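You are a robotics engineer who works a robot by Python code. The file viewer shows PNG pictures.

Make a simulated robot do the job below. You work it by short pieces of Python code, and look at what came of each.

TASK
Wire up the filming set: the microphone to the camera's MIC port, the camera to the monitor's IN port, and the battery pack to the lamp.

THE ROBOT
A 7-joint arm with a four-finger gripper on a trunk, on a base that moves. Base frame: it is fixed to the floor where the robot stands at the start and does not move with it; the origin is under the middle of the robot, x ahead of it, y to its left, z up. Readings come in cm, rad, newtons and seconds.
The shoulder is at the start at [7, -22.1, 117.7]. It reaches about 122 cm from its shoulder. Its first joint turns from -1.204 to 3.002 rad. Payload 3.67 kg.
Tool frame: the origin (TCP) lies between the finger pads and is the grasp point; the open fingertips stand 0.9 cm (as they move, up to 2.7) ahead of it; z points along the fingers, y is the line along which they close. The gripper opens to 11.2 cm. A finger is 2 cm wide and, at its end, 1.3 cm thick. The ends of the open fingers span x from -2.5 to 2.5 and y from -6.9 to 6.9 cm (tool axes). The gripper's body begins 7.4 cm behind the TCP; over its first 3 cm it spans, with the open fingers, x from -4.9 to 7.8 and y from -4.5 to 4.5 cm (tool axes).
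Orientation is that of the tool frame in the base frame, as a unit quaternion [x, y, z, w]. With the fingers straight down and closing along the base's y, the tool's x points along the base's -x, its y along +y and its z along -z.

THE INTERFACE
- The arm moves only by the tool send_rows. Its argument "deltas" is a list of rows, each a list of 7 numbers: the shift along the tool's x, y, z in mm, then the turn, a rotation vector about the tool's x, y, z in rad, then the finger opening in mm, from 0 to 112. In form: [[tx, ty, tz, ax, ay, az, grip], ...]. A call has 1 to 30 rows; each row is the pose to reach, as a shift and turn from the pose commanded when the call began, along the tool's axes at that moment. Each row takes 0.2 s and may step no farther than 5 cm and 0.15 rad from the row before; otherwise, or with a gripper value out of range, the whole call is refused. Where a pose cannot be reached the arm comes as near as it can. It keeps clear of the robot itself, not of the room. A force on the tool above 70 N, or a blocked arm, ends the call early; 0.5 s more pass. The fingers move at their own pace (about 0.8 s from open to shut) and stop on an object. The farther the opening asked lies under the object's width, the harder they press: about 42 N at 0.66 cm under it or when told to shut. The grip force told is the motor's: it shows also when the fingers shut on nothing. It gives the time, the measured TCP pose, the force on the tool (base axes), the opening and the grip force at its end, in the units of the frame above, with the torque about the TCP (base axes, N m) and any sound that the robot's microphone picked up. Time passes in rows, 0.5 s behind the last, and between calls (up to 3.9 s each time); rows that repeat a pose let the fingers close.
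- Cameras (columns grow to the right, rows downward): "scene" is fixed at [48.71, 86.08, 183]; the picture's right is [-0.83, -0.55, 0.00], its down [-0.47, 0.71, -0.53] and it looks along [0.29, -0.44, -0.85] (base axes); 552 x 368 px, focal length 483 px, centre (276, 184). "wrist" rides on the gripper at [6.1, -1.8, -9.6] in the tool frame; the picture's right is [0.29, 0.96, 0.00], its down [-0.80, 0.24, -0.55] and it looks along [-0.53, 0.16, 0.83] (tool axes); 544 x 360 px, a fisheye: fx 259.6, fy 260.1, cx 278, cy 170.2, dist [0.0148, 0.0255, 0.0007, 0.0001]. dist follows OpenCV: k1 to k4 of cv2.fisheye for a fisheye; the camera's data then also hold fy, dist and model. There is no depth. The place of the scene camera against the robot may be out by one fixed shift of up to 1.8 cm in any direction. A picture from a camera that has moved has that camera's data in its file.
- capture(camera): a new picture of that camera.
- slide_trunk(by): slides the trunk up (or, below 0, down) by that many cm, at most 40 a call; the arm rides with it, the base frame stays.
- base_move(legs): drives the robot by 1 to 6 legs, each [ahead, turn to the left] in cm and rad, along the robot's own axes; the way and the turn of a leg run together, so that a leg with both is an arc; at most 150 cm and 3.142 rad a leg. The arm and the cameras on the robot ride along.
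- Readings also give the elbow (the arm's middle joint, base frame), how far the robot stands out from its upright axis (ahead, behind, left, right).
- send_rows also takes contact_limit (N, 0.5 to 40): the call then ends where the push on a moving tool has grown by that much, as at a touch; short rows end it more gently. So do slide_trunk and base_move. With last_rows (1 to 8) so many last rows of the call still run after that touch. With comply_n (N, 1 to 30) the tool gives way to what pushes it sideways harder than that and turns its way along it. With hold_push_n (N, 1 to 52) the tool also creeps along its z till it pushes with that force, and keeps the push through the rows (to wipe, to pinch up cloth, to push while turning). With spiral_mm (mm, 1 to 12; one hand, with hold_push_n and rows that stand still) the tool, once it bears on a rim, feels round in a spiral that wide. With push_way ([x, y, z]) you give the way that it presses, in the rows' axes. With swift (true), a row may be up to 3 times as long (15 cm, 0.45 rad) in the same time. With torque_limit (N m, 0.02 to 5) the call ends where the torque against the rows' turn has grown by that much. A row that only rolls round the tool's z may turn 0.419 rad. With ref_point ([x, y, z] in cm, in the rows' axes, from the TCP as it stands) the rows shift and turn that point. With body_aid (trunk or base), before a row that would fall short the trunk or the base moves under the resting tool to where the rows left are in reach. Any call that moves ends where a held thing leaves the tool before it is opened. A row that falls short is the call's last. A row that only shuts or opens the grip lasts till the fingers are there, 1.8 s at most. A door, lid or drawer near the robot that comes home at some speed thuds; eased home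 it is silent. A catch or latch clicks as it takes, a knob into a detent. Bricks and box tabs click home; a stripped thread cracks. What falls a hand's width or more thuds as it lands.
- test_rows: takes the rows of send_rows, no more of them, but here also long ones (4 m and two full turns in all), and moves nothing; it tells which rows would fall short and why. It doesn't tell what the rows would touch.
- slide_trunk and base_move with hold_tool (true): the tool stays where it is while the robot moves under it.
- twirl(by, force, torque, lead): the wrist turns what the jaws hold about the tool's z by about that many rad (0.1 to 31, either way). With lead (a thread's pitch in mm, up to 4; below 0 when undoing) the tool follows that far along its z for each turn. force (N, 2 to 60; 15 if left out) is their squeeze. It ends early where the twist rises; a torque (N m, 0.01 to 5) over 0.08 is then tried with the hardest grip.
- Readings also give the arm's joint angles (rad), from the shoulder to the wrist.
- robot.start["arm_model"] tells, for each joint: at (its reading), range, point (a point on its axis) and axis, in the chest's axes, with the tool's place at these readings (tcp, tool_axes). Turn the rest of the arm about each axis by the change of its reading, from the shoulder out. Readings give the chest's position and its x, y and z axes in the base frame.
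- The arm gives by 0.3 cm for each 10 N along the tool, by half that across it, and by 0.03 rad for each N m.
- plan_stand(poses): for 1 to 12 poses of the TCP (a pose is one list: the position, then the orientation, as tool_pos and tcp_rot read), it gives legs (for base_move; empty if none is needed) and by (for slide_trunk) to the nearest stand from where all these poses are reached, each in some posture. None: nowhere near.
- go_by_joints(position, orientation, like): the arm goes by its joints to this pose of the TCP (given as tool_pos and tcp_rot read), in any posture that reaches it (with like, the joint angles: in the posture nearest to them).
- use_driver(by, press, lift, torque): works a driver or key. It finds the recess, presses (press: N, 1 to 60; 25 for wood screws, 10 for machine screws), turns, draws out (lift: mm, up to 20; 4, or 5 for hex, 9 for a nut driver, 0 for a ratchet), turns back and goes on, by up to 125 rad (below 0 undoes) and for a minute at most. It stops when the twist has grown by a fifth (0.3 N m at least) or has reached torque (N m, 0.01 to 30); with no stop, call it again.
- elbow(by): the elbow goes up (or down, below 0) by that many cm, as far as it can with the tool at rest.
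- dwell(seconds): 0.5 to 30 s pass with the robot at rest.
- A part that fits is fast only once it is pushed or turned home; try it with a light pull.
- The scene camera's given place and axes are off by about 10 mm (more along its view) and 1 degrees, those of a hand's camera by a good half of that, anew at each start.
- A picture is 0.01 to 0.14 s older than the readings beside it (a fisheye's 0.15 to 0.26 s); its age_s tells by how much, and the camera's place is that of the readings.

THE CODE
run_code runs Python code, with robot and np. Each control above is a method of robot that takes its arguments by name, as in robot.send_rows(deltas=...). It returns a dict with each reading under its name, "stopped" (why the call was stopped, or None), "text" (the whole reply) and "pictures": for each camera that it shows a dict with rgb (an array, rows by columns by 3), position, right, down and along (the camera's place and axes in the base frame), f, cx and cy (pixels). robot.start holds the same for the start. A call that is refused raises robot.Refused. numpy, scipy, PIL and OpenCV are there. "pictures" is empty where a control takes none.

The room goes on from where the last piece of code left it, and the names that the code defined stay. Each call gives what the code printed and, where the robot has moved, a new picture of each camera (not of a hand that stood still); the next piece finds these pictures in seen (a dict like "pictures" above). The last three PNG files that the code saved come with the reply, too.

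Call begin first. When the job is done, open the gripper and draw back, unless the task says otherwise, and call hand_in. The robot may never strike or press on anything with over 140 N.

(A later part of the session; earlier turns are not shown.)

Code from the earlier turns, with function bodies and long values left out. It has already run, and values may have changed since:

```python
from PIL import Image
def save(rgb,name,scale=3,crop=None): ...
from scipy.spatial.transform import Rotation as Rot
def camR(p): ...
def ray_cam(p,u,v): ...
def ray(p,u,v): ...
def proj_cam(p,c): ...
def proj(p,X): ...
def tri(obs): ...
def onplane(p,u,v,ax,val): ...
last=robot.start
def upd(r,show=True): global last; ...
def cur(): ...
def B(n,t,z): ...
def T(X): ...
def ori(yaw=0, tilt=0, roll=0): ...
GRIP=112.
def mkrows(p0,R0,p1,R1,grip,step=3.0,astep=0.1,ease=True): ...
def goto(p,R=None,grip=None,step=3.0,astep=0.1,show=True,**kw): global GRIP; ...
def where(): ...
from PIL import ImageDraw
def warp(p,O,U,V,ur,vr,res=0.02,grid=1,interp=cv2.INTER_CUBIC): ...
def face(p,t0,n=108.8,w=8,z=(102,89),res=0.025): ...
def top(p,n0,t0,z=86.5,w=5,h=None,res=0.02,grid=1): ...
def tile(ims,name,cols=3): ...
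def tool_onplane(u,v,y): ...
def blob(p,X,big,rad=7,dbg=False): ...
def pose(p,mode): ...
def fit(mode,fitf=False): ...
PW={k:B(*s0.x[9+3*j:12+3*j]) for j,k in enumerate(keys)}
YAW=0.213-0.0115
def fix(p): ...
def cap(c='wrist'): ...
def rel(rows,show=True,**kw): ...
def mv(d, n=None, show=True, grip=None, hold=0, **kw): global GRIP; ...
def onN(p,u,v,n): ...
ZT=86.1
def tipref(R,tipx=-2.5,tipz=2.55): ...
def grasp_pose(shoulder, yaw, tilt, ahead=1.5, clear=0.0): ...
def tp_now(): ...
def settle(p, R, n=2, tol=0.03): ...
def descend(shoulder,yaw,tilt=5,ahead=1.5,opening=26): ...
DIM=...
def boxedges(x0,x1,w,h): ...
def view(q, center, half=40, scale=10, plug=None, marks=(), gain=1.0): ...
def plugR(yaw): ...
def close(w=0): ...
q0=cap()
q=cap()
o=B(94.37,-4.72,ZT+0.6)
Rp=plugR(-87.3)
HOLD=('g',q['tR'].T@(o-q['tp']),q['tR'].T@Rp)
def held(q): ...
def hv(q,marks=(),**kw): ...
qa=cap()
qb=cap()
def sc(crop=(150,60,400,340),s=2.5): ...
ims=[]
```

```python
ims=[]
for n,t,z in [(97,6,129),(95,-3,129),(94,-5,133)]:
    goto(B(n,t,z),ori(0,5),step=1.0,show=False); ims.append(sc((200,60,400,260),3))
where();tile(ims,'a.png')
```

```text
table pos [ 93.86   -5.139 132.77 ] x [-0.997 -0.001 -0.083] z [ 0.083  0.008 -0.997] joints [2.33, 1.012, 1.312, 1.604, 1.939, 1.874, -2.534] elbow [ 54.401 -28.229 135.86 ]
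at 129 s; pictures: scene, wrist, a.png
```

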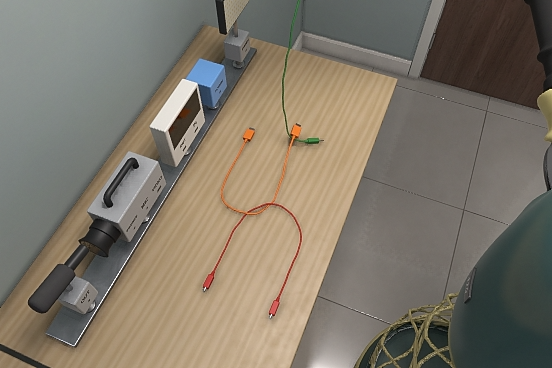

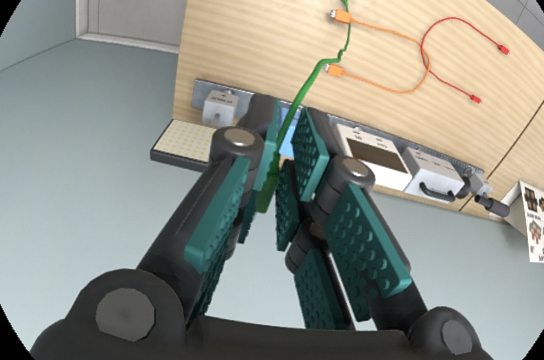

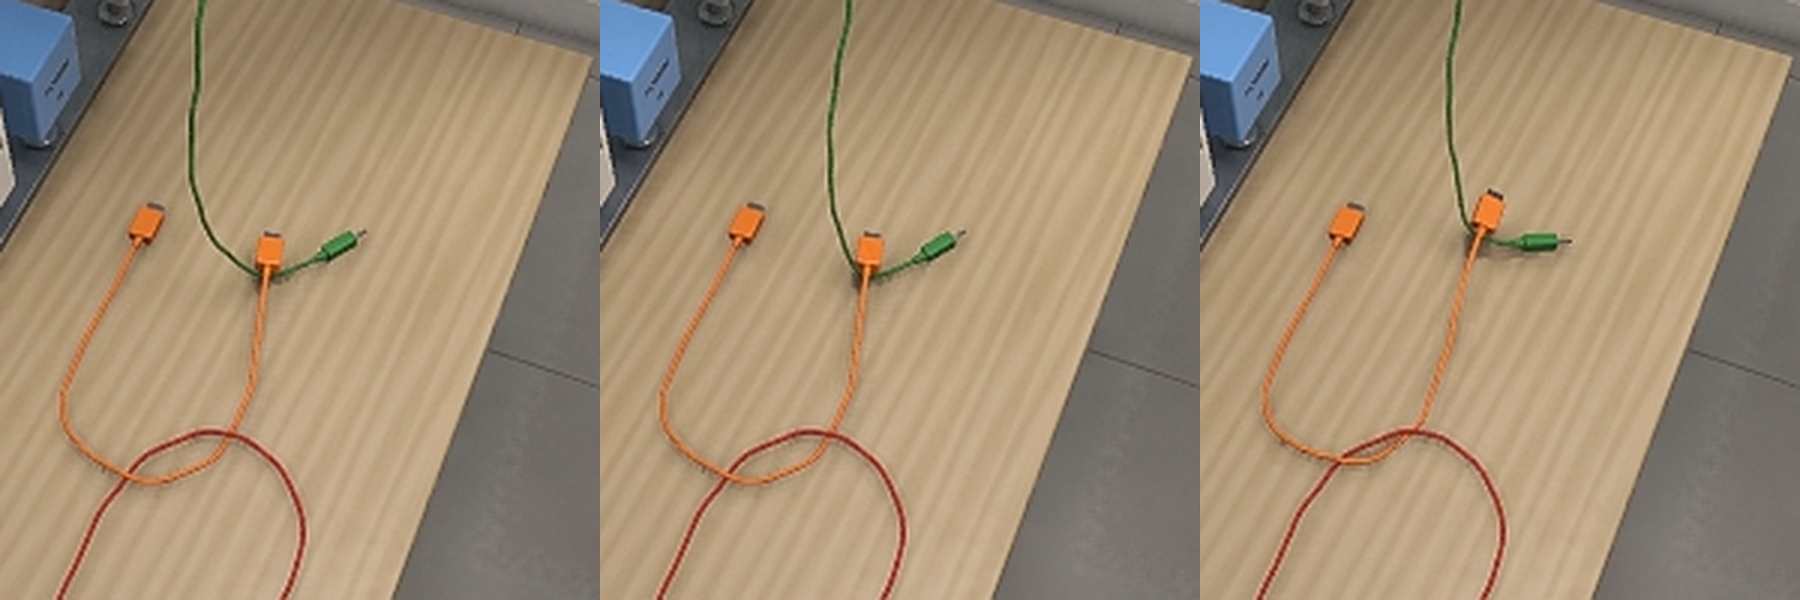

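```python
ims=[]
for n,t,z in [(94,4,135),(93,5,138),(92,6,141)]:
    goto(B(n,t,z),ori(0,5),step=0.7,show=False); ims.append(sc((200,60,400,260),3))
where();tile(ims,'a.png')
```

```text
table pos [ 92.078   6.023 141.19 ] x [-0.996  0.007 -0.086] z [ 0.086 -0.001 -0.996] joints [2.496, 0.826, 1.208, 1.571, 2.121, 1.848, -2.409] elbow [ 55.286 -21.898 145.42 ]
at 135 s; pictures: scene, wrist, a.png
```

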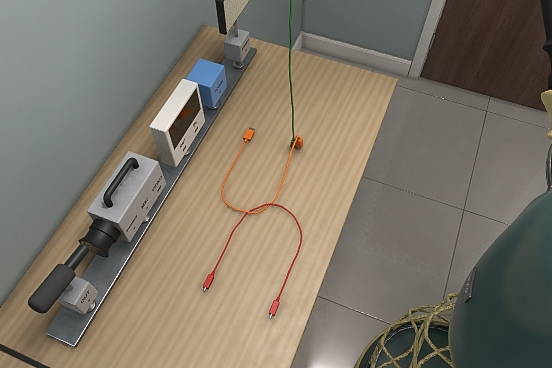

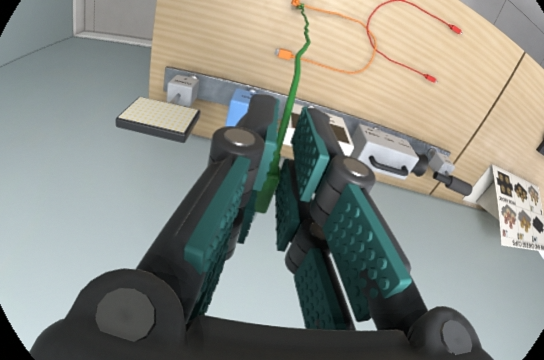

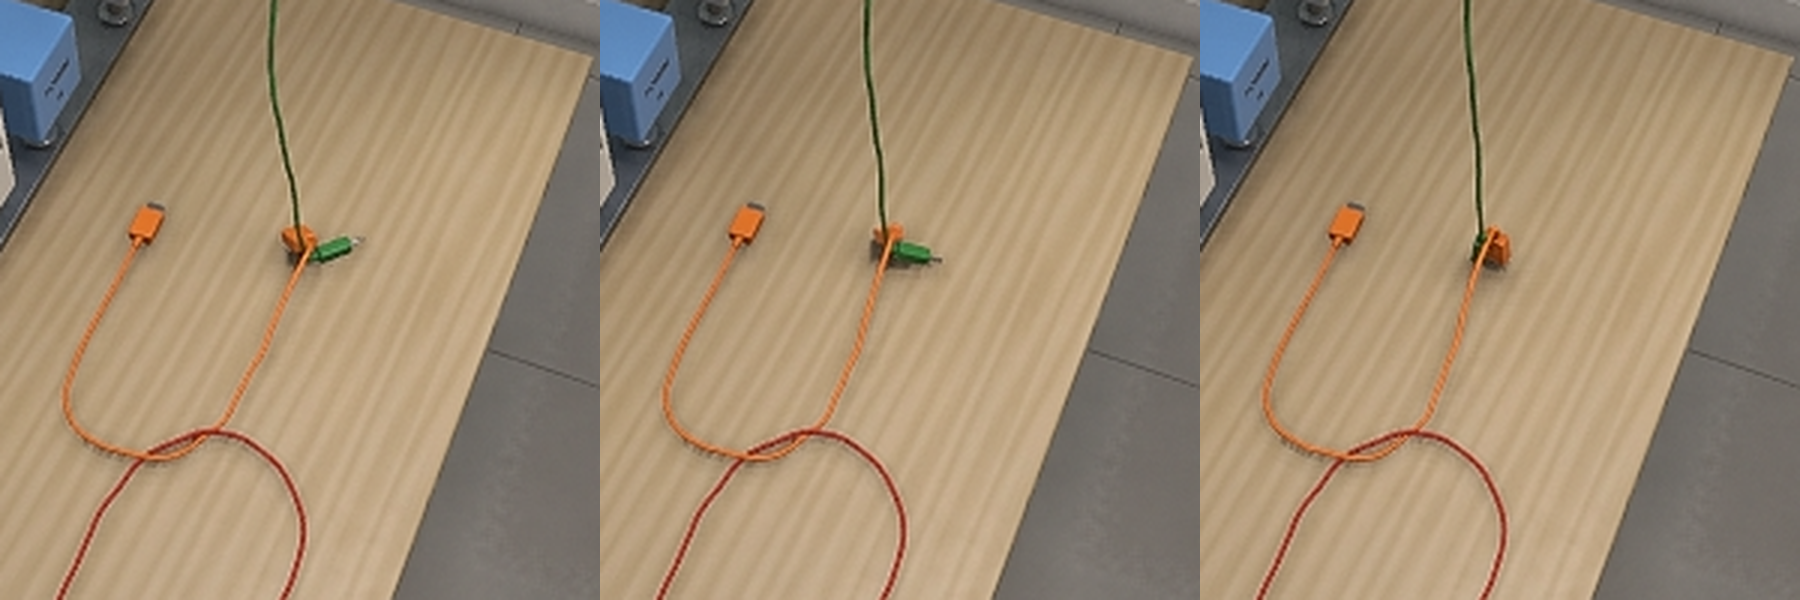

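```python
ims=[]
for n,t,z in [(98,6,141),(102,6,142.5),(102,6,145)]:
    goto(B(n,t,z),ori(0,5),step=0.7,show=False); ims.append(sc((230,90,350,210),5))
where();tile(ims,'a.png')
```

```text
table pos [102.143   6.029 145.02 ] x [-0.997 -0.001 -0.08 ] z [ 0.08  -0.    -0.997] joints [2.409, 0.648, 1.208, 1.213, 2.086, 1.887, -2.599] elbow [ 61.502 -14.4   147.45 ]
at 142 s; pictures: scene, wrist, a.png
```

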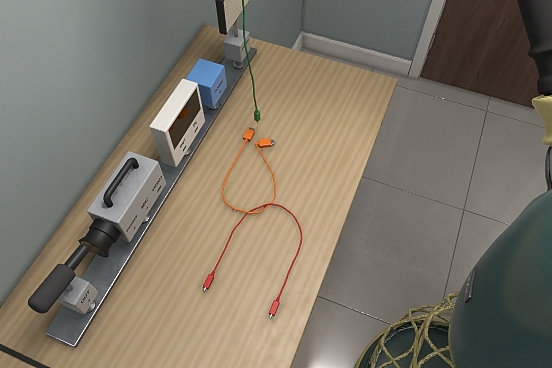

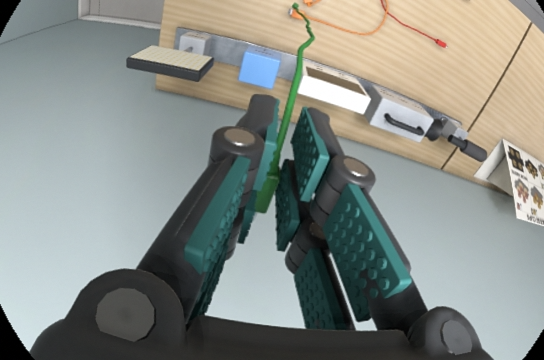

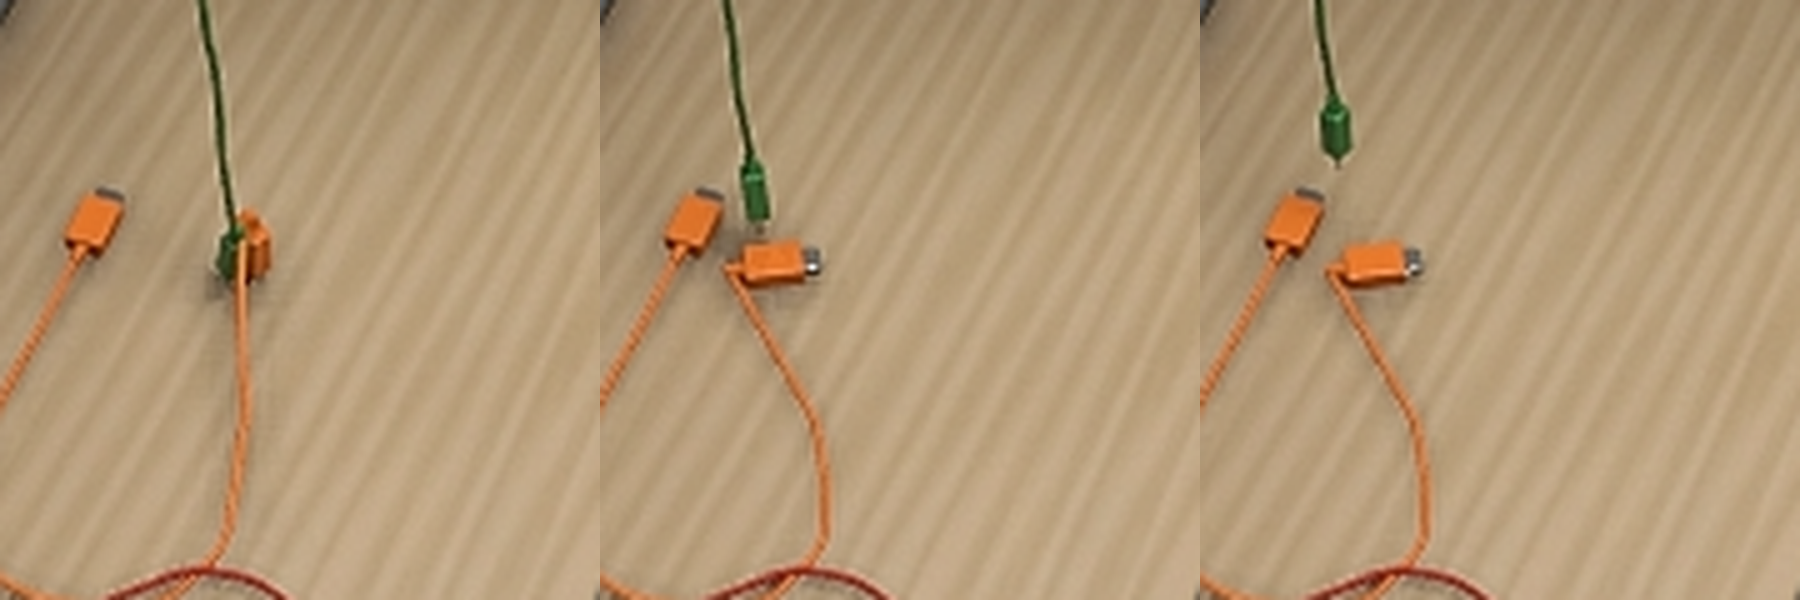

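```python
goto(B(98,8,150),ori(0,5),step=1.5,show=False)
goto(B(96,50,150),ori(0,5),step=1.5,show=False)
goto(B(96,57,148),ori(0,5),step=0.7,show=False);where()
upd(robot.dwell(seconds=3),False)
ims=[sc((0,100,330,368),2)]
goto(B(96,57,143),ori(0,5),step=0.7,show=False)
goto(B(90,58,139),ori(0,5),step=0.7,show=False);ims.append(sc((0,100,330,368),2))
goto(B(84,60,132),ori(0,5),step=1,show=False);ims.append(sc((0,100,330,368),2));where()
tile(ims,'a.png')
```

```text
table pos [ 96.087  57.074 148.05 ] x [-0.996  0.001 -0.09 ] z [ 0.09  -0.003 -0.996] joints [2.414, -0.073, 1.283, 0.881, 2.354, 1.812, -2.197] elbow [ 66.258  21.423 153.37 ]
table pos [ 84.     59.961 132.12 ] x [-0.997  0.001 -0.083] z [ 0.083  0.002 -0.997] joints [2.443, 0.054, 1.285, 1.489, 2.377, 1.468, -1.866] elbow [ 65.491  14.669 154.71 ]
at 164 s; pictures: scene, wrist, a.png
```

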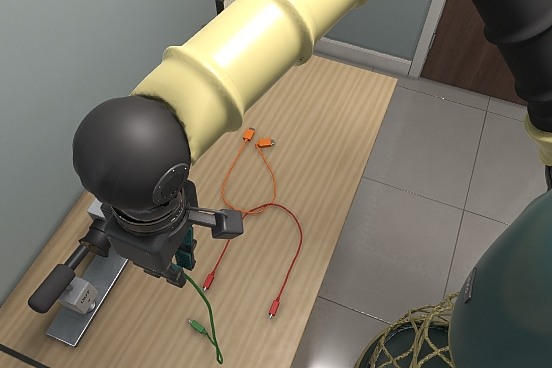

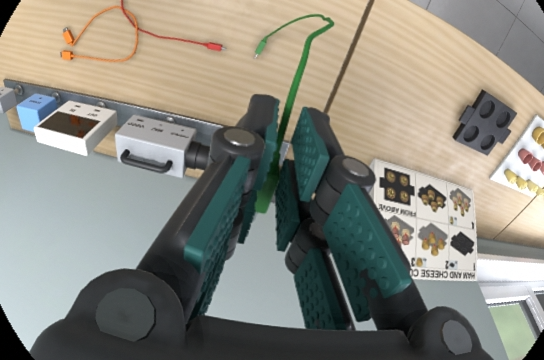

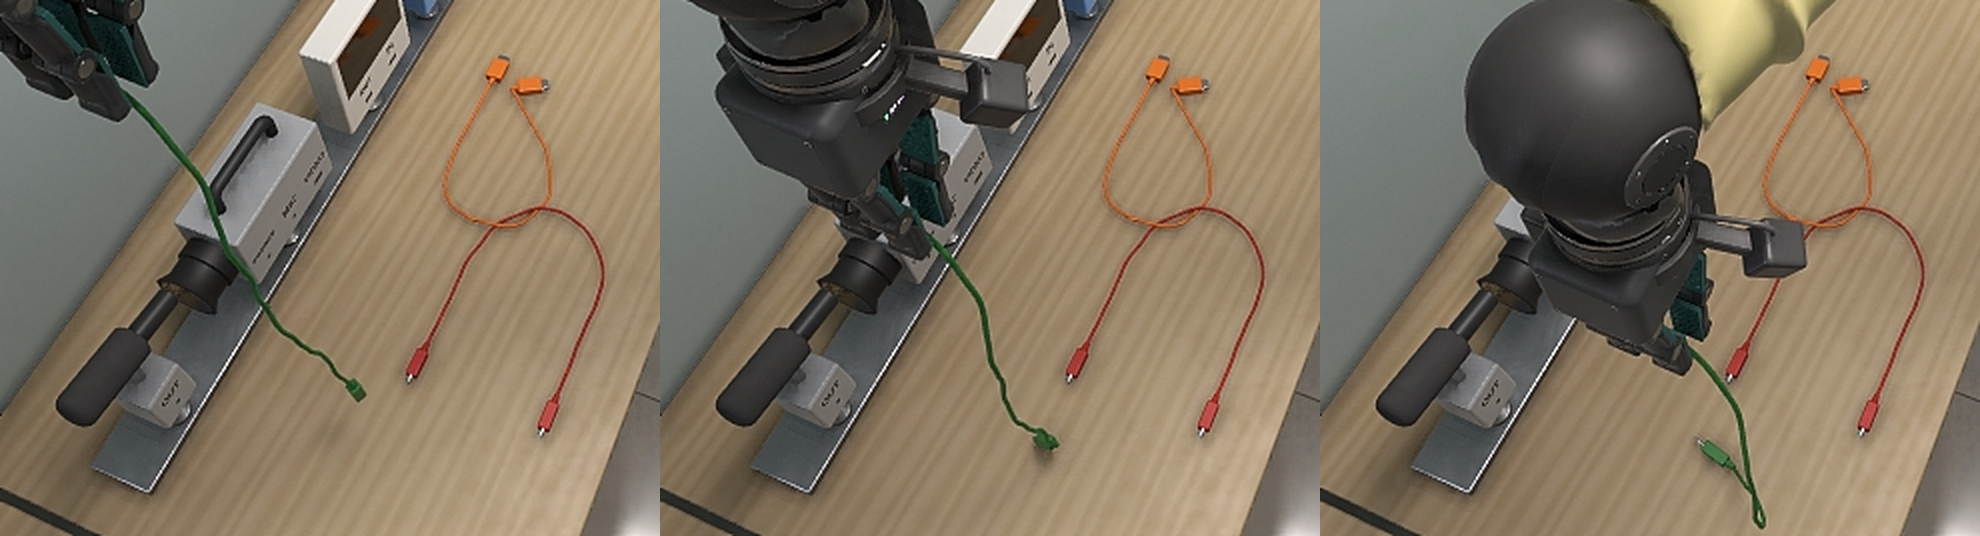

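```python
NF=108.87
def ins_pose(port,gap,dt=0,dz=0):
    # gap: pin tip to the face (cm)
    Rt=plugR(0)@HOLD[2].T
    o=port+B(-gap-DIM[HOLD[0]]['pin'],dt,dz)
    return o-Rt@HOLD[1],Rt
goto(B(84,66,120),ori(0,5),step=1.5,show=False)
goto(B(92,67,105),ori(0,5),step=1.5,show=False)
p,R=ins_pose(PW['mic'],4); goto(p,R,step=1.5,show=False); mv((0,0,0),show=False)
qa=settle(p,R)
p,R=ins_pose(PW['mic'],2); goto(p,R,step=1,show=False); mv((0,0,0),show=False)
qb=settle(p,R);where()
print(T(held(qb)[1]))
tile([hv(qa,marks=[PW['mic']],half=50,scale=8),hv(qb,marks=[PW['mic']],half=50,scale=8)],'a.png')
save(cap('scene')['rgb'],'b.png',5,(0,200,240,368))
```

```text
table pos [101.242  61.624  95.77 ] x [-0.997 -0.001 -0.076] z [ 0.076  0.    -0.997] joints [2.016, -0.096, 0.981, 1.33, 2.135, 1.11, -1.958] elbow [ 78.501  22.3   135.49 ]
[105.494  61.611  93.576]
at 176 s; pictures: scene, wrist, a.png, b.png
```

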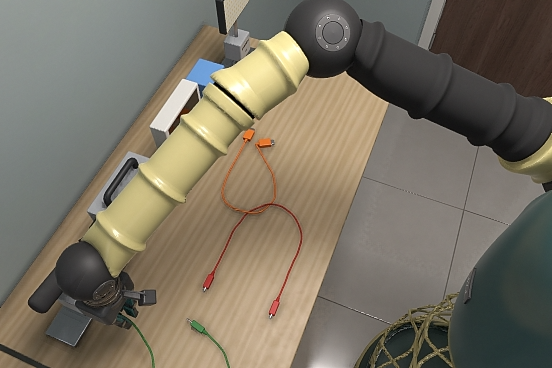

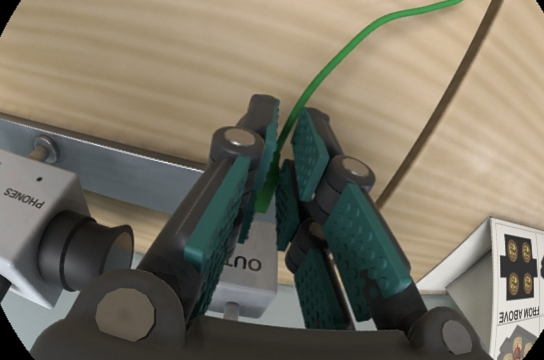

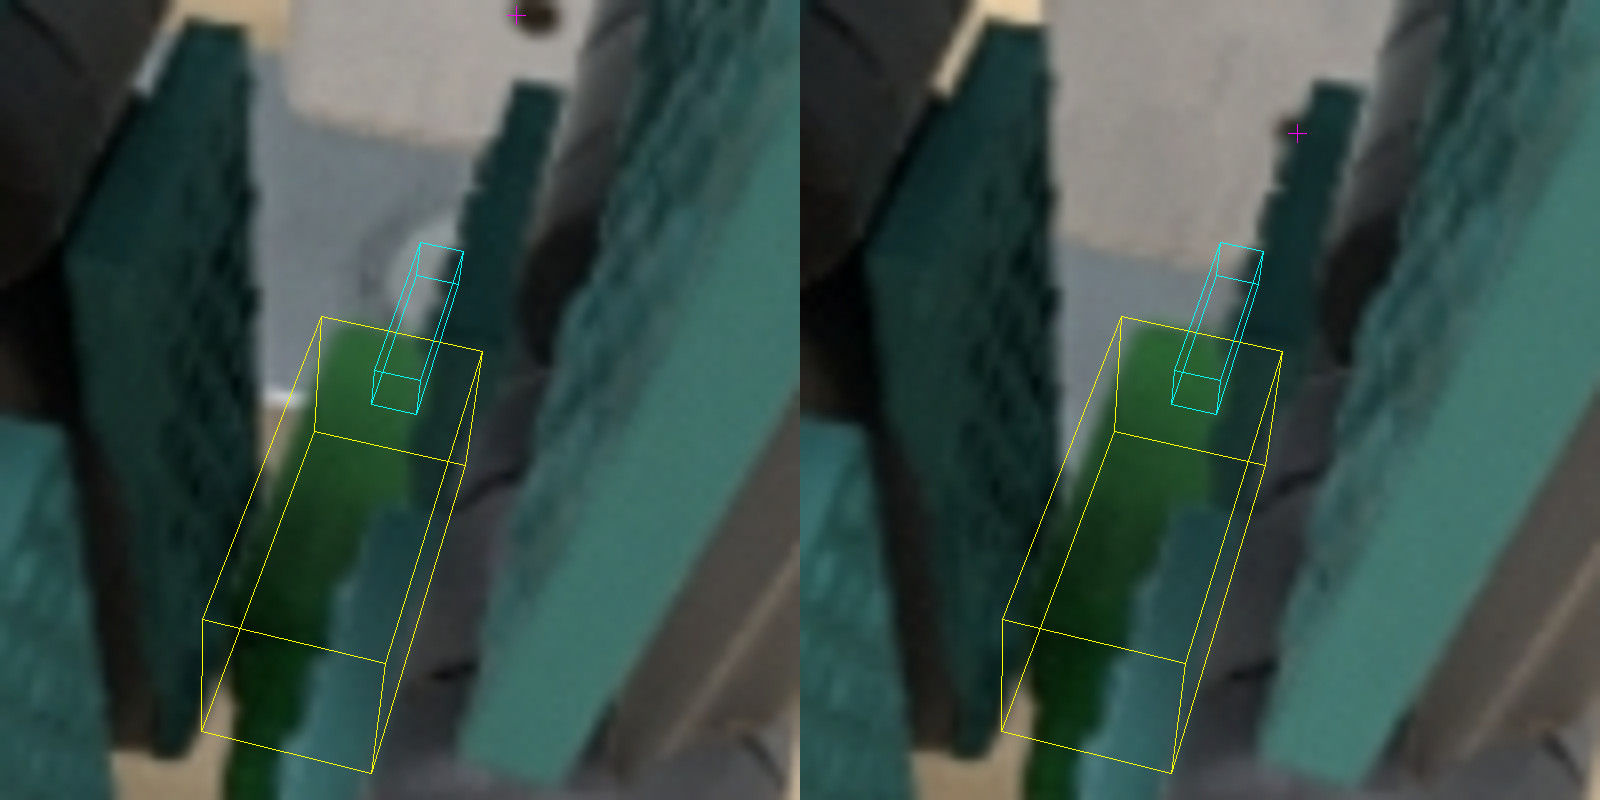

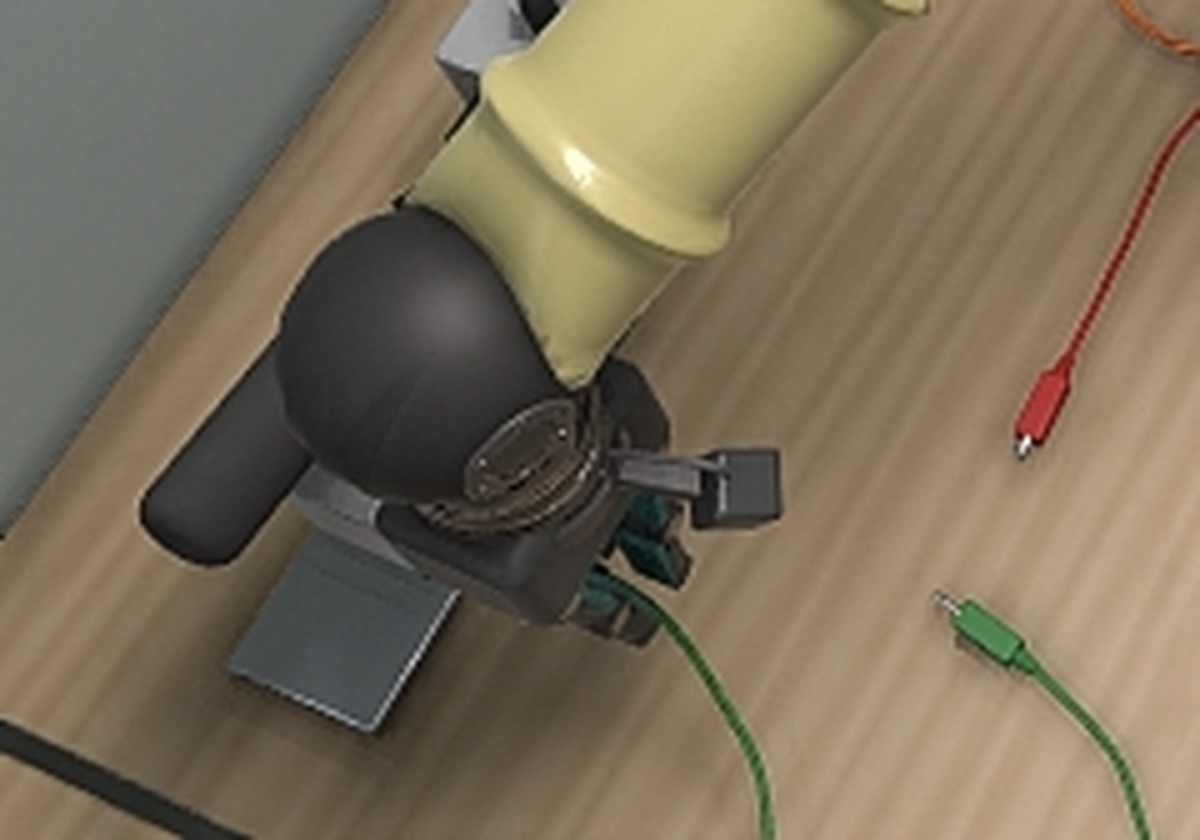

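```python
HOLD[1][1]=-0.07
def rest(s=0.6): upd(robot.dwell(seconds=s),False)
def settle(p,R,n=2,tol=0.03):
    for _ in range(n):
        rest(0.5); a,Ra,q=tp_now()
        d=Ra.T@(p-a)*10; rv=Rot.from_matrix(Ra.T@R).as_rotvec()
        if np.linalg.norm(d)<tol*10 and np.linalg.norm(rv)<0.003: return q
        rel([[*d,*rv,GRIP]]*2,False)
    rest(0.5); return cap()
def rep(q,port):
    k,o,R=held(q); tip=o+R[:,0]*DIM[k]['pin']; print('tip-port',T(tip-port),'axis',T(R[:,0]),'F',T(last['wrist_force']))
ims=[]
mv((1.0,-0.6,0),n=3,show=False);rest();q=cap();rep(q,PW['mic']);ims.append(hv(q,marks=[PW['mic']],half=36,scale=9))
b=blob(q,PW['mic'],False);print(b,proj(q,PW['mic']))
if b: print(onN(q,*b[0],NF))
mv((0.4,0.5,0),n=3,show=False);rest();q=cap();rep(q,PW['mic']);ims.append(hv(q,marks=[PW['mic']],half=36,scale=9))
ims.append(view(q,held(q)[1],half=36,scale=9,gain=1.4))
tile(ims,'a.png')
```

```text
tip-port [-0.972 -0.708  0.012] axis [ 1.     0.    -0.001] F [-0.612 -0.998  0.   ]
(array([256.615, 230.552]), np.float64(30.06706777561493)) [258.774 231.316]
[108.87   61.354  93.579]
tip-port [-0.531 -0.179  0.008] axis [1. 0. 0.] F [ 0.196 -0.04  -0.5  ]
at 179 s; pictures: scene, wrist, a.png
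```

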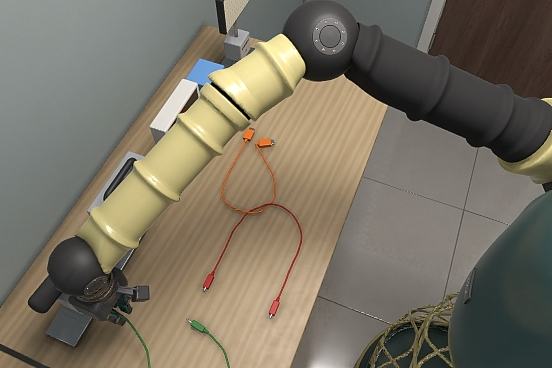

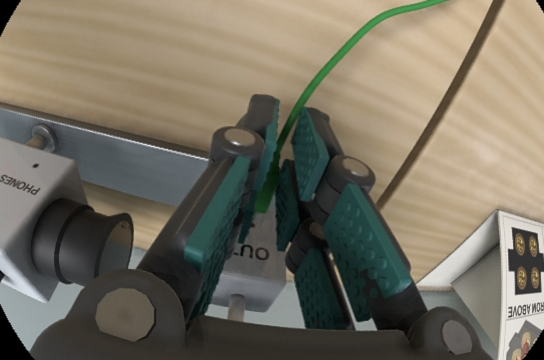

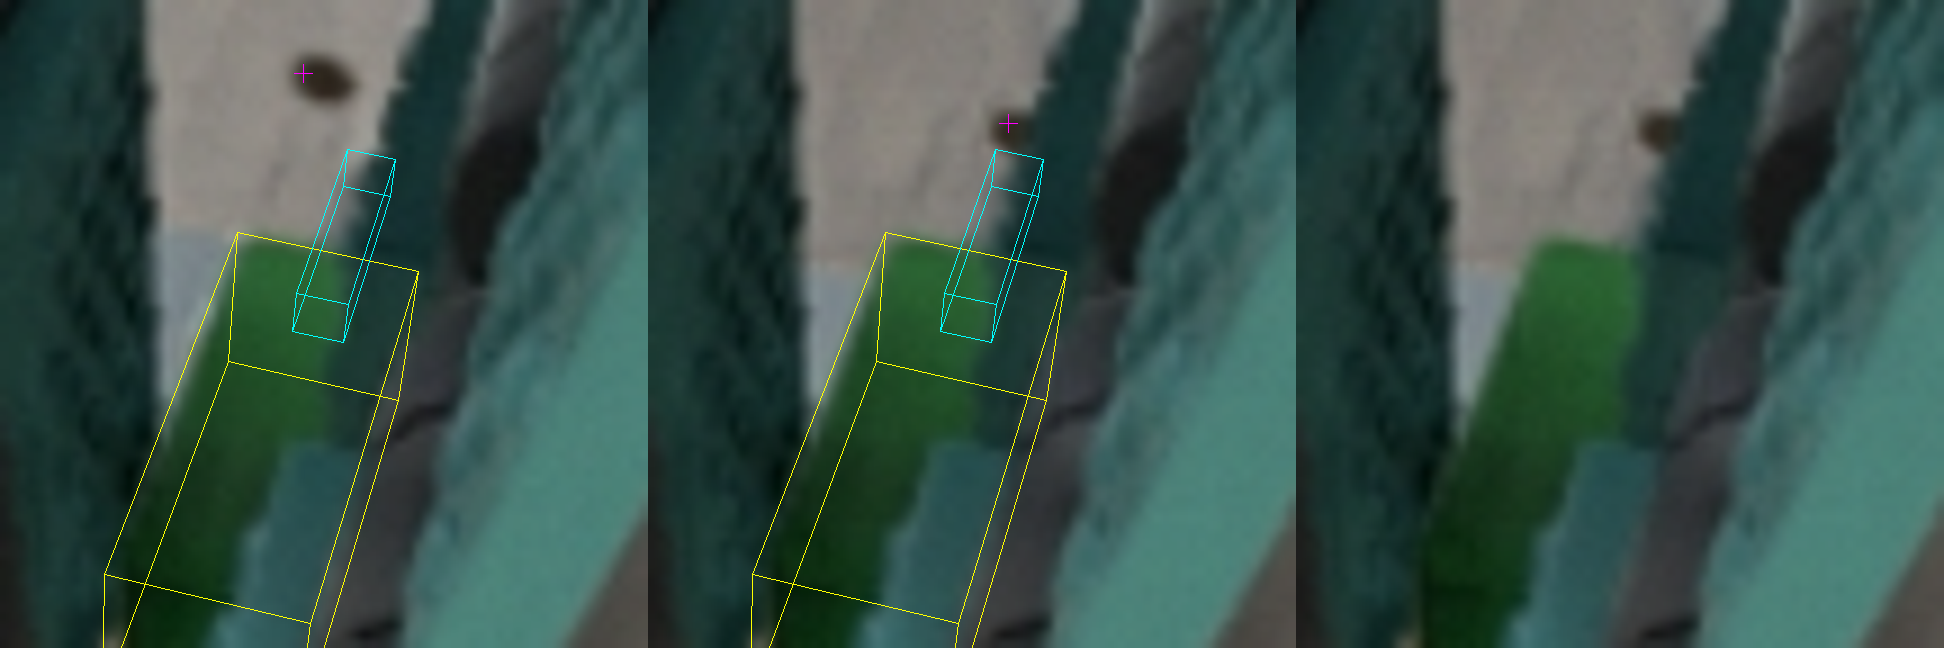

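```python
PW['mic']=B(NF,61.354,93.58)
mv((0,0.05,0),n=1,show=False)
r=mv((1.3,0,0),n=20,contact_limit=4); rest(); q=cap(); rep(q,PW['mic']);print(r['text'])
tile([hv(q,marks=[PW['mic']],half=36,scale=9),view(q,held(q)[1],half=36,scale=9,gain=1.4)],'a.png')
```

```text
t 183.5 pos [89.15, 81.03, 95.75] rot [-0.099, 0.994, 0.004, 0.039] F [-0.3, -0.2, 0.1] T [-0.02, -0.02, -0.02] w 1.2 gf 26.9 stopped stopped in row 19: the force on the tool changed by as much as was asked; the commanded pose now lies on the row's line, as far along as the tool got
tip-port [ 0.264  0.091 -0.018] axis [ 1.    -0.    -0.001] F [-0.532 -0.606 -0.4  ]
time_s: 183.5
tool_pos: [89.15, 81.03, 95.75]
tcp_rot: [-0.099, 0.994, 0.004, 0.039]
wrist_force: [-0.3, -0.2, 0.1]
torque: [-0.02, -0.02, -0.02]
width: 1.2
grip_force: 26.9
joint angles: [1.995, -0.108, 0.972, 1.26, 2.149, 1.127, -2.007]
elbow: [72.7, 37.93, 135.04]
joints allow a turn about the tool's z of: [2.793, -1.047]
trunk travel left (down, up): [-60.5, 23.5]
robot x, y, heading: [16.18, 40.12, 0.201]
stands out: [83.8, 28.0, 31.4, 30.0]
chest position: [16.55, 40.15, 115.9]
chest axes: [[0.9787, 0.2053, -0.0002], [-0.2053, 0.9787, 0.0001], [0.0002, 0.0, 1.0]]
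stopped in row 19: the force on the tool changed by as much as was asked; the commanded pose now lies on the row's line, as far along as the tool got
at 184 s; pictures: scene, wrist, a.png
```

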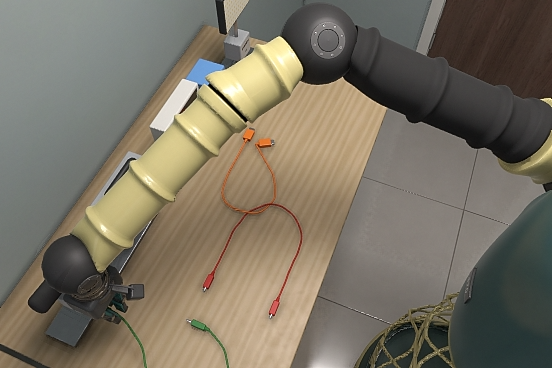

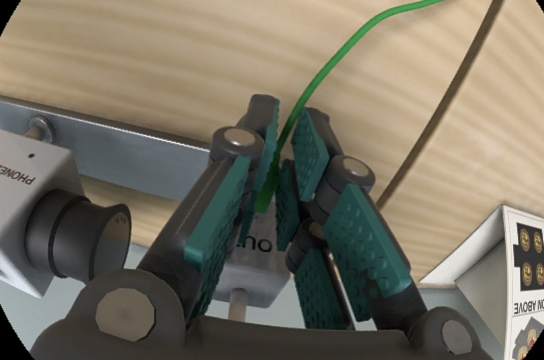

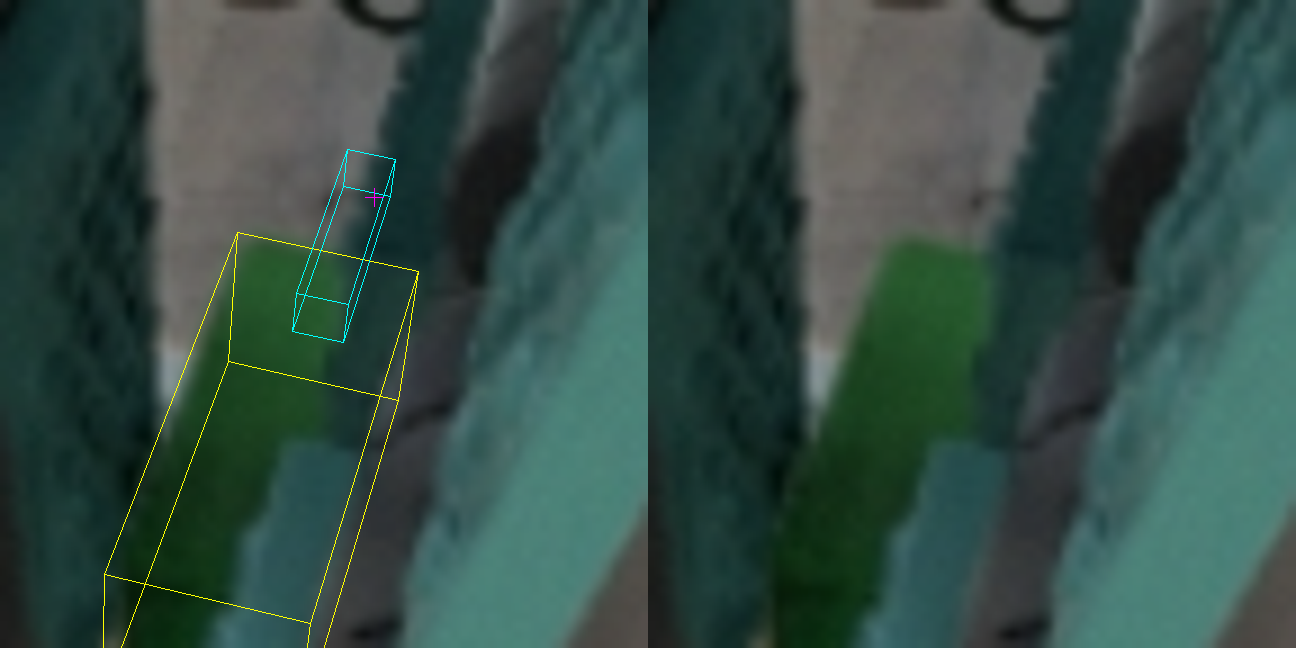

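```python
def sounds(r): return [l for l in r['text'].split('\n') if any(w in l.lower() for w in('sound','click','thud','heard'))]
def stepin(port,d=(0.15,0,0),n=8,fmax=14,smax=0.1):
    for i in range(n):
        r=mv(d,n=1,hold=3,show=False); q=cap(); k,o,R=held(q); F=T(r['wrist_force'])
        print('shoulder-port',T(o-port),'F',F,'Tq',T(r['torque']),'w',r['width'],sounds(r),r['stopped'])
        if r['stopped'] or np.linalg.norm(F)>fmax or T(o-port)[0]>smax: break
    return q
q=stepin(PW['mic'],n=6,fmax=10)
tile([hv(q,marks=[PW['mic']],half=36,scale=9),view(q,held(q)[1],half=36,scale=9,gain=1.4)],'a.png')
```

```text
shoulder-port [-1.091  0.177 -0.   ] F [-3.687 -0.063  0.5  ] Tq [-0.023  0.086 -0.08 ] w 1.2 [] None
shoulder-port [-0.978 -0.053  0.038] F [-2.756 -2.499  0.2  ] Tq [-0.053  0.041 -0.17 ] w 1.2 [] None
shoulder-port [-0.84   0.046  0.059] F [-5.677 -2.31   0.   ] Tq [-0.056  0.124 -0.12 ] w 1.2 [] None
shoulder-port [-0.784 -0.013 -0.034] F [-6.733 -1.482  0.9  ] Tq [-0.037  0.12  -0.06 ] w 1.2 [] None
shoulder-port [-0.728  0.125  0.046] F [-10.035  -3.156   0.3  ] Tq [-0.038  0.212 -0.14 ] w 1.2 [] None
at 189 s; pictures: scene, wrist, a.png
```

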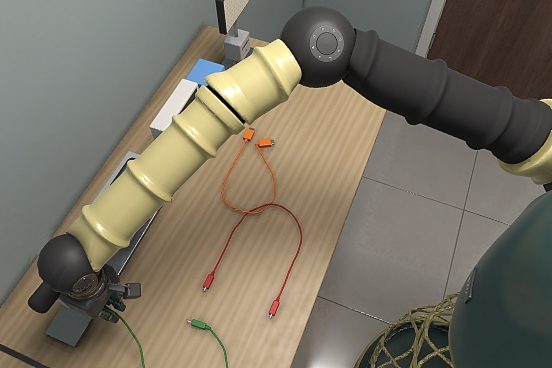

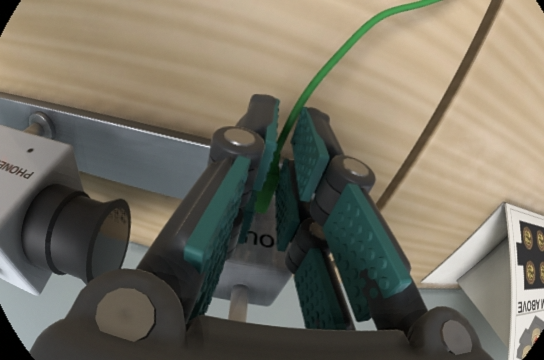

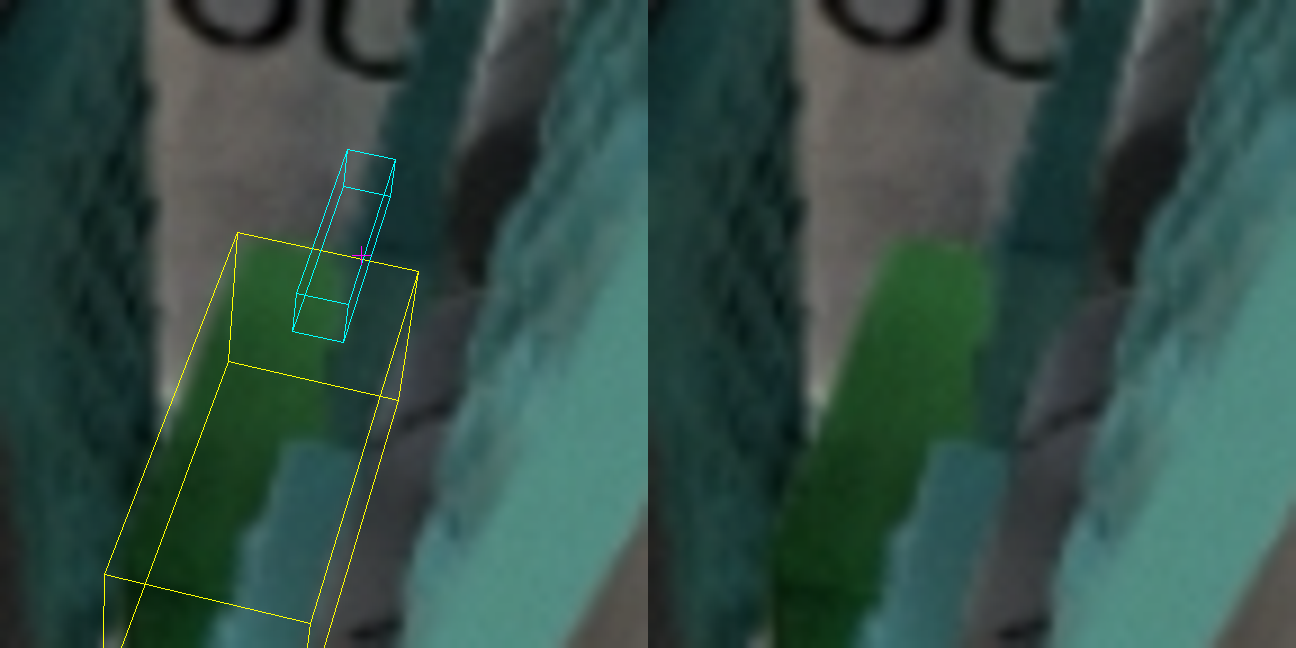

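```python
def stepin(port,adv=0.15,n=8,fmax=14,smax=0.25,lever=5.0):
    F=T(last['wrist_force']);Tq=T(last['torque'])
    for i in range(n):
        # side load from the torque (less noisy) and the force
        ft=0.5*F[1]+0.5*Tq[2]/(lever/100); fz=F[2]
        d=(adv,np.clip(ft*0.015,-.05,.05) if abs(ft)>0.7 else 0,np.clip(fz*0.02,-.05,.05) if abs(fz)>1.2 else 0)
        r=mv(d,n=1,hold=4,show=False); q=cap(); k,o,R=held(q); F=T(r['wrist_force']);Tq=T(r['torque'])
        print('shoulder-port',T(o-port),'F',F,'Tq',Tq,'w',r['width'],sounds(r),r['stopped'])
        if r['stopped'] or np.linalg.norm(F)>fmax or T(o-port)[0]>smax: break
    return q
q=stepin(PW['mic'],n=7,fmax=17)
tile([hv(q,marks=[PW['mic']],half=36,scale=9),view(q,held(q)[1],half=36,scale=9,gain=1.4)],'a.png')
```

```text
shoulder-port [-0.666  0.131  0.038] F [-11.896  -2.775   1.8  ] Tq [-0.068  0.167 -0.17 ] w 1.2 [] None
shoulder-port [-0.423 -0.015 -0.052] F [-9.372  0.588 -0.1  ] Tq [-0.007  0.216  0.01 ] w 1.2 ['heard: snap'] None
shoulder-port [-0.181  0.031 -0.04 ] F [-8.497 -1.122 -1.2  ] Tq [-0.015  0.228 -0.03 ] w 1.2 [] None
shoulder-port [-0.183  0.029 -0.031] F [-12.945  -0.418  -0.5  ] Tq [-0.054  0.338 -0.07 ] w 1.2 [] None
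shoulder-port [-0.184  0.03  -0.041] F [-12.794  -1.673  -1.8  ] Tq [-0.036  0.273 -0.03 ] w 1.2 [] None
shoulder-port [-0.305  0.004  0.043] F [-16.508   1.127  -1.6  ] Tq [0.009 0.345 0.06 ] w 1.2 [] None
shoulder-port [-0.227 -0.049 -0.015] F [-19.073  -2.432   1.   ] Tq [ 0.011  0.304 -0.02 ] w 1.2 [] None
at 196 s; pictures: scene, wrist, a.png
```

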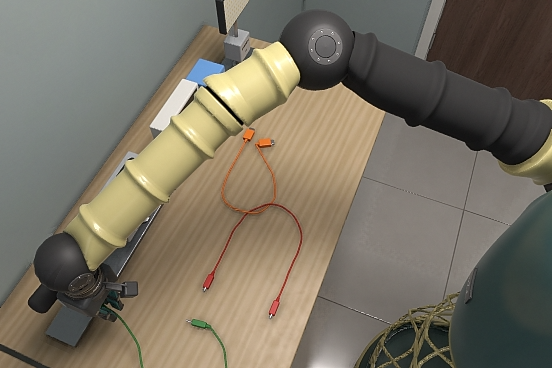

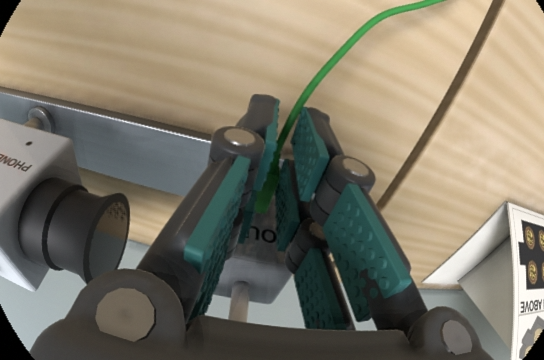

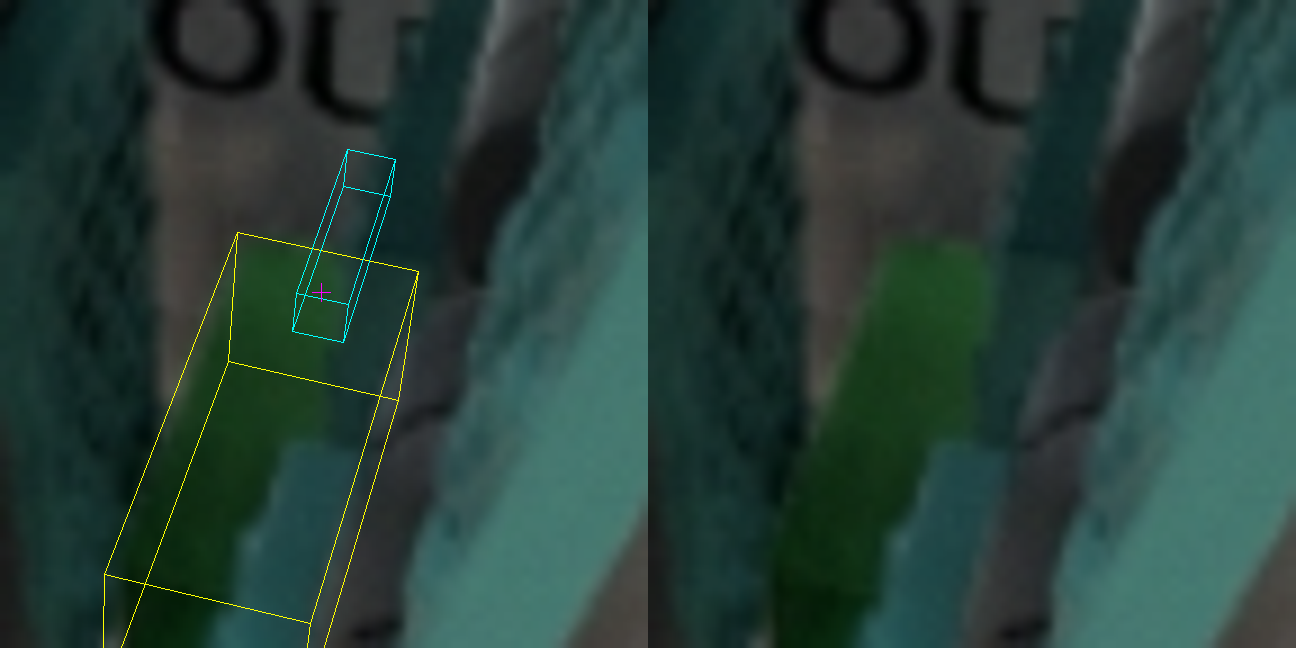

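```python
def ease(port,target=0.0,n=8):
    for i in range(n):
        F=T(last['wrist_force']); e=F[0]-target
        if abs(e)<1.0: break
        r=mv((np.clip(e*0.018,-0.25,0.25),0,0),n=1,hold=4,show=False); q=cap()
        print('ease',T(held(q)[1]-port),'F',T(r['wrist_force']),sounds(r))
ease(PW['mic'],2.5)
ease(PW['mic'],-8)
ease(PW['mic'],0)
```

```text
ease [-0.112  0.109 -0.028] F [-15.189  -2.409   1.5  ] []
ease [-0.292  0.079  0.058] F [-8.152  1.563 -0.8  ] []
ease [-0.32   0.088  0.004] F [-4.201 -1.081 -0.6  ] []
ease [-0.194  0.156  0.009] F [0.721 3.527 0.2  ] []
ease [-0.228  0.08   0.052] F [0.389 3.901 0.1  ] []
ease [-0.082  0.029  0.037] F [-0.644  0.846  0.6  ] []
ease [-0.165  0.01   0.083] F [0.999 4.389 0.8  ] []
ease [-0.098 -0.103  0.181] F [ 4.16   5.376 -0.3  ] []
ease [-0.161 -0.028  0.032] F [-4.298  3.94   1.3  ] []
ease [-0.165 -0.033  0.029] F [-5.908  3.554  1.7  ] []
ease [-0.253  0.04  -0.072] F [-7.638  2.581  1.2  ] []
ease [-0.263  0.021  0.03 ] F [-2.105  3.186  0.5  ] []
ease [-0.262  0.018  0.03 ] F [-1.397  3.654 -0.1  ] []
ease [-0.295 -0.01  -0.104] F [-1.085  3.182  2.   ] []
ease [-0.296 -0.01  -0.106] F [-1.927  3.558  2.1  ] []
ease [-0.299 -0.014 -0.107] F [-1.359  3.34   1.2  ] []
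ease [-0.301 -0.011 -0.109] F [0.669 5.273 0.4  ] []
at 216 s; pictures: scene, wrist
```

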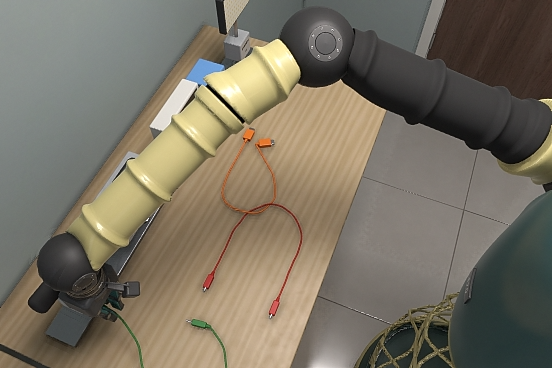

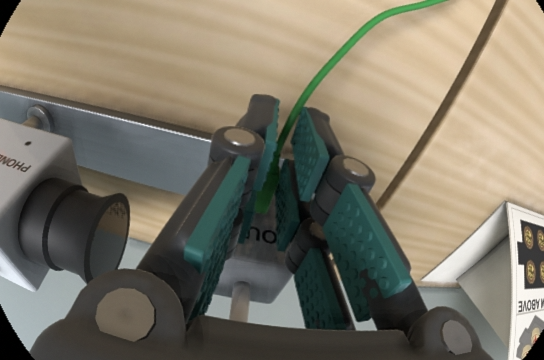

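```python
mv((0,0.07,0),n=1,hold=3)
def release(opening=32):
    r=mv((0,0,0),grip=opening,n=1,hold=2); print(sounds(r))
    mv((-0.6,0,0.3),n=2,show=False)
    r=mv((-2.5,0,6),n=6); print(sounds(r))
release()
goto(B(98,59,103),ori(0,5),grip=112,show=False)
goto(B(100,56,101),ori(35,15),show=False);rest()
q=cap();where()
o=PW['mic']
tile([view(q,o,half=50,scale=8,plug=('g',o,plugR(0))),view(q,o,half=50,scale=8)],'a.png')
save(cap('scene')['rgb'],'b.png',5,(0,200,240,368))
```

```text
t 216.4 pos [90.0, 81.15, 95.72] rot [-0.103, 0.994, 0.002, 0.039] F [1.0, 2.9, -0.8] T [0.06, 0.01, 0.13] w 1.2 gf 26.9 stopped None
t 217.4 pos [90.13, 81.06, 95.75] rot [-0.099, 0.994, 0.002, 0.039] F [0.3, -0.8, 0.3] T [0.0, 0.02, 0.01] w 3.18 gf 0.0 stopped None
[]
t 219.8 pos [87.09, 80.46, 102.07] rot [-0.099, 0.994, 0.002, 0.039] F [0.4, 0.5, -0.4] T [0.01, 0.02, 0.02] w 3.18 gf 0.0 stopped None
[]
table pos [ 99.777  55.902 100.91 ] x [-0.789 -0.556 -0.259] z [ 0.212  0.15  -0.966] joints [2.082, 0.117, 1.058, 1.6, 1.929, 0.962, -2.424] elbow [ 77.479  11.098 139.33 ]
at 223 s; pictures: scene, wrist, a.png, b.png
```

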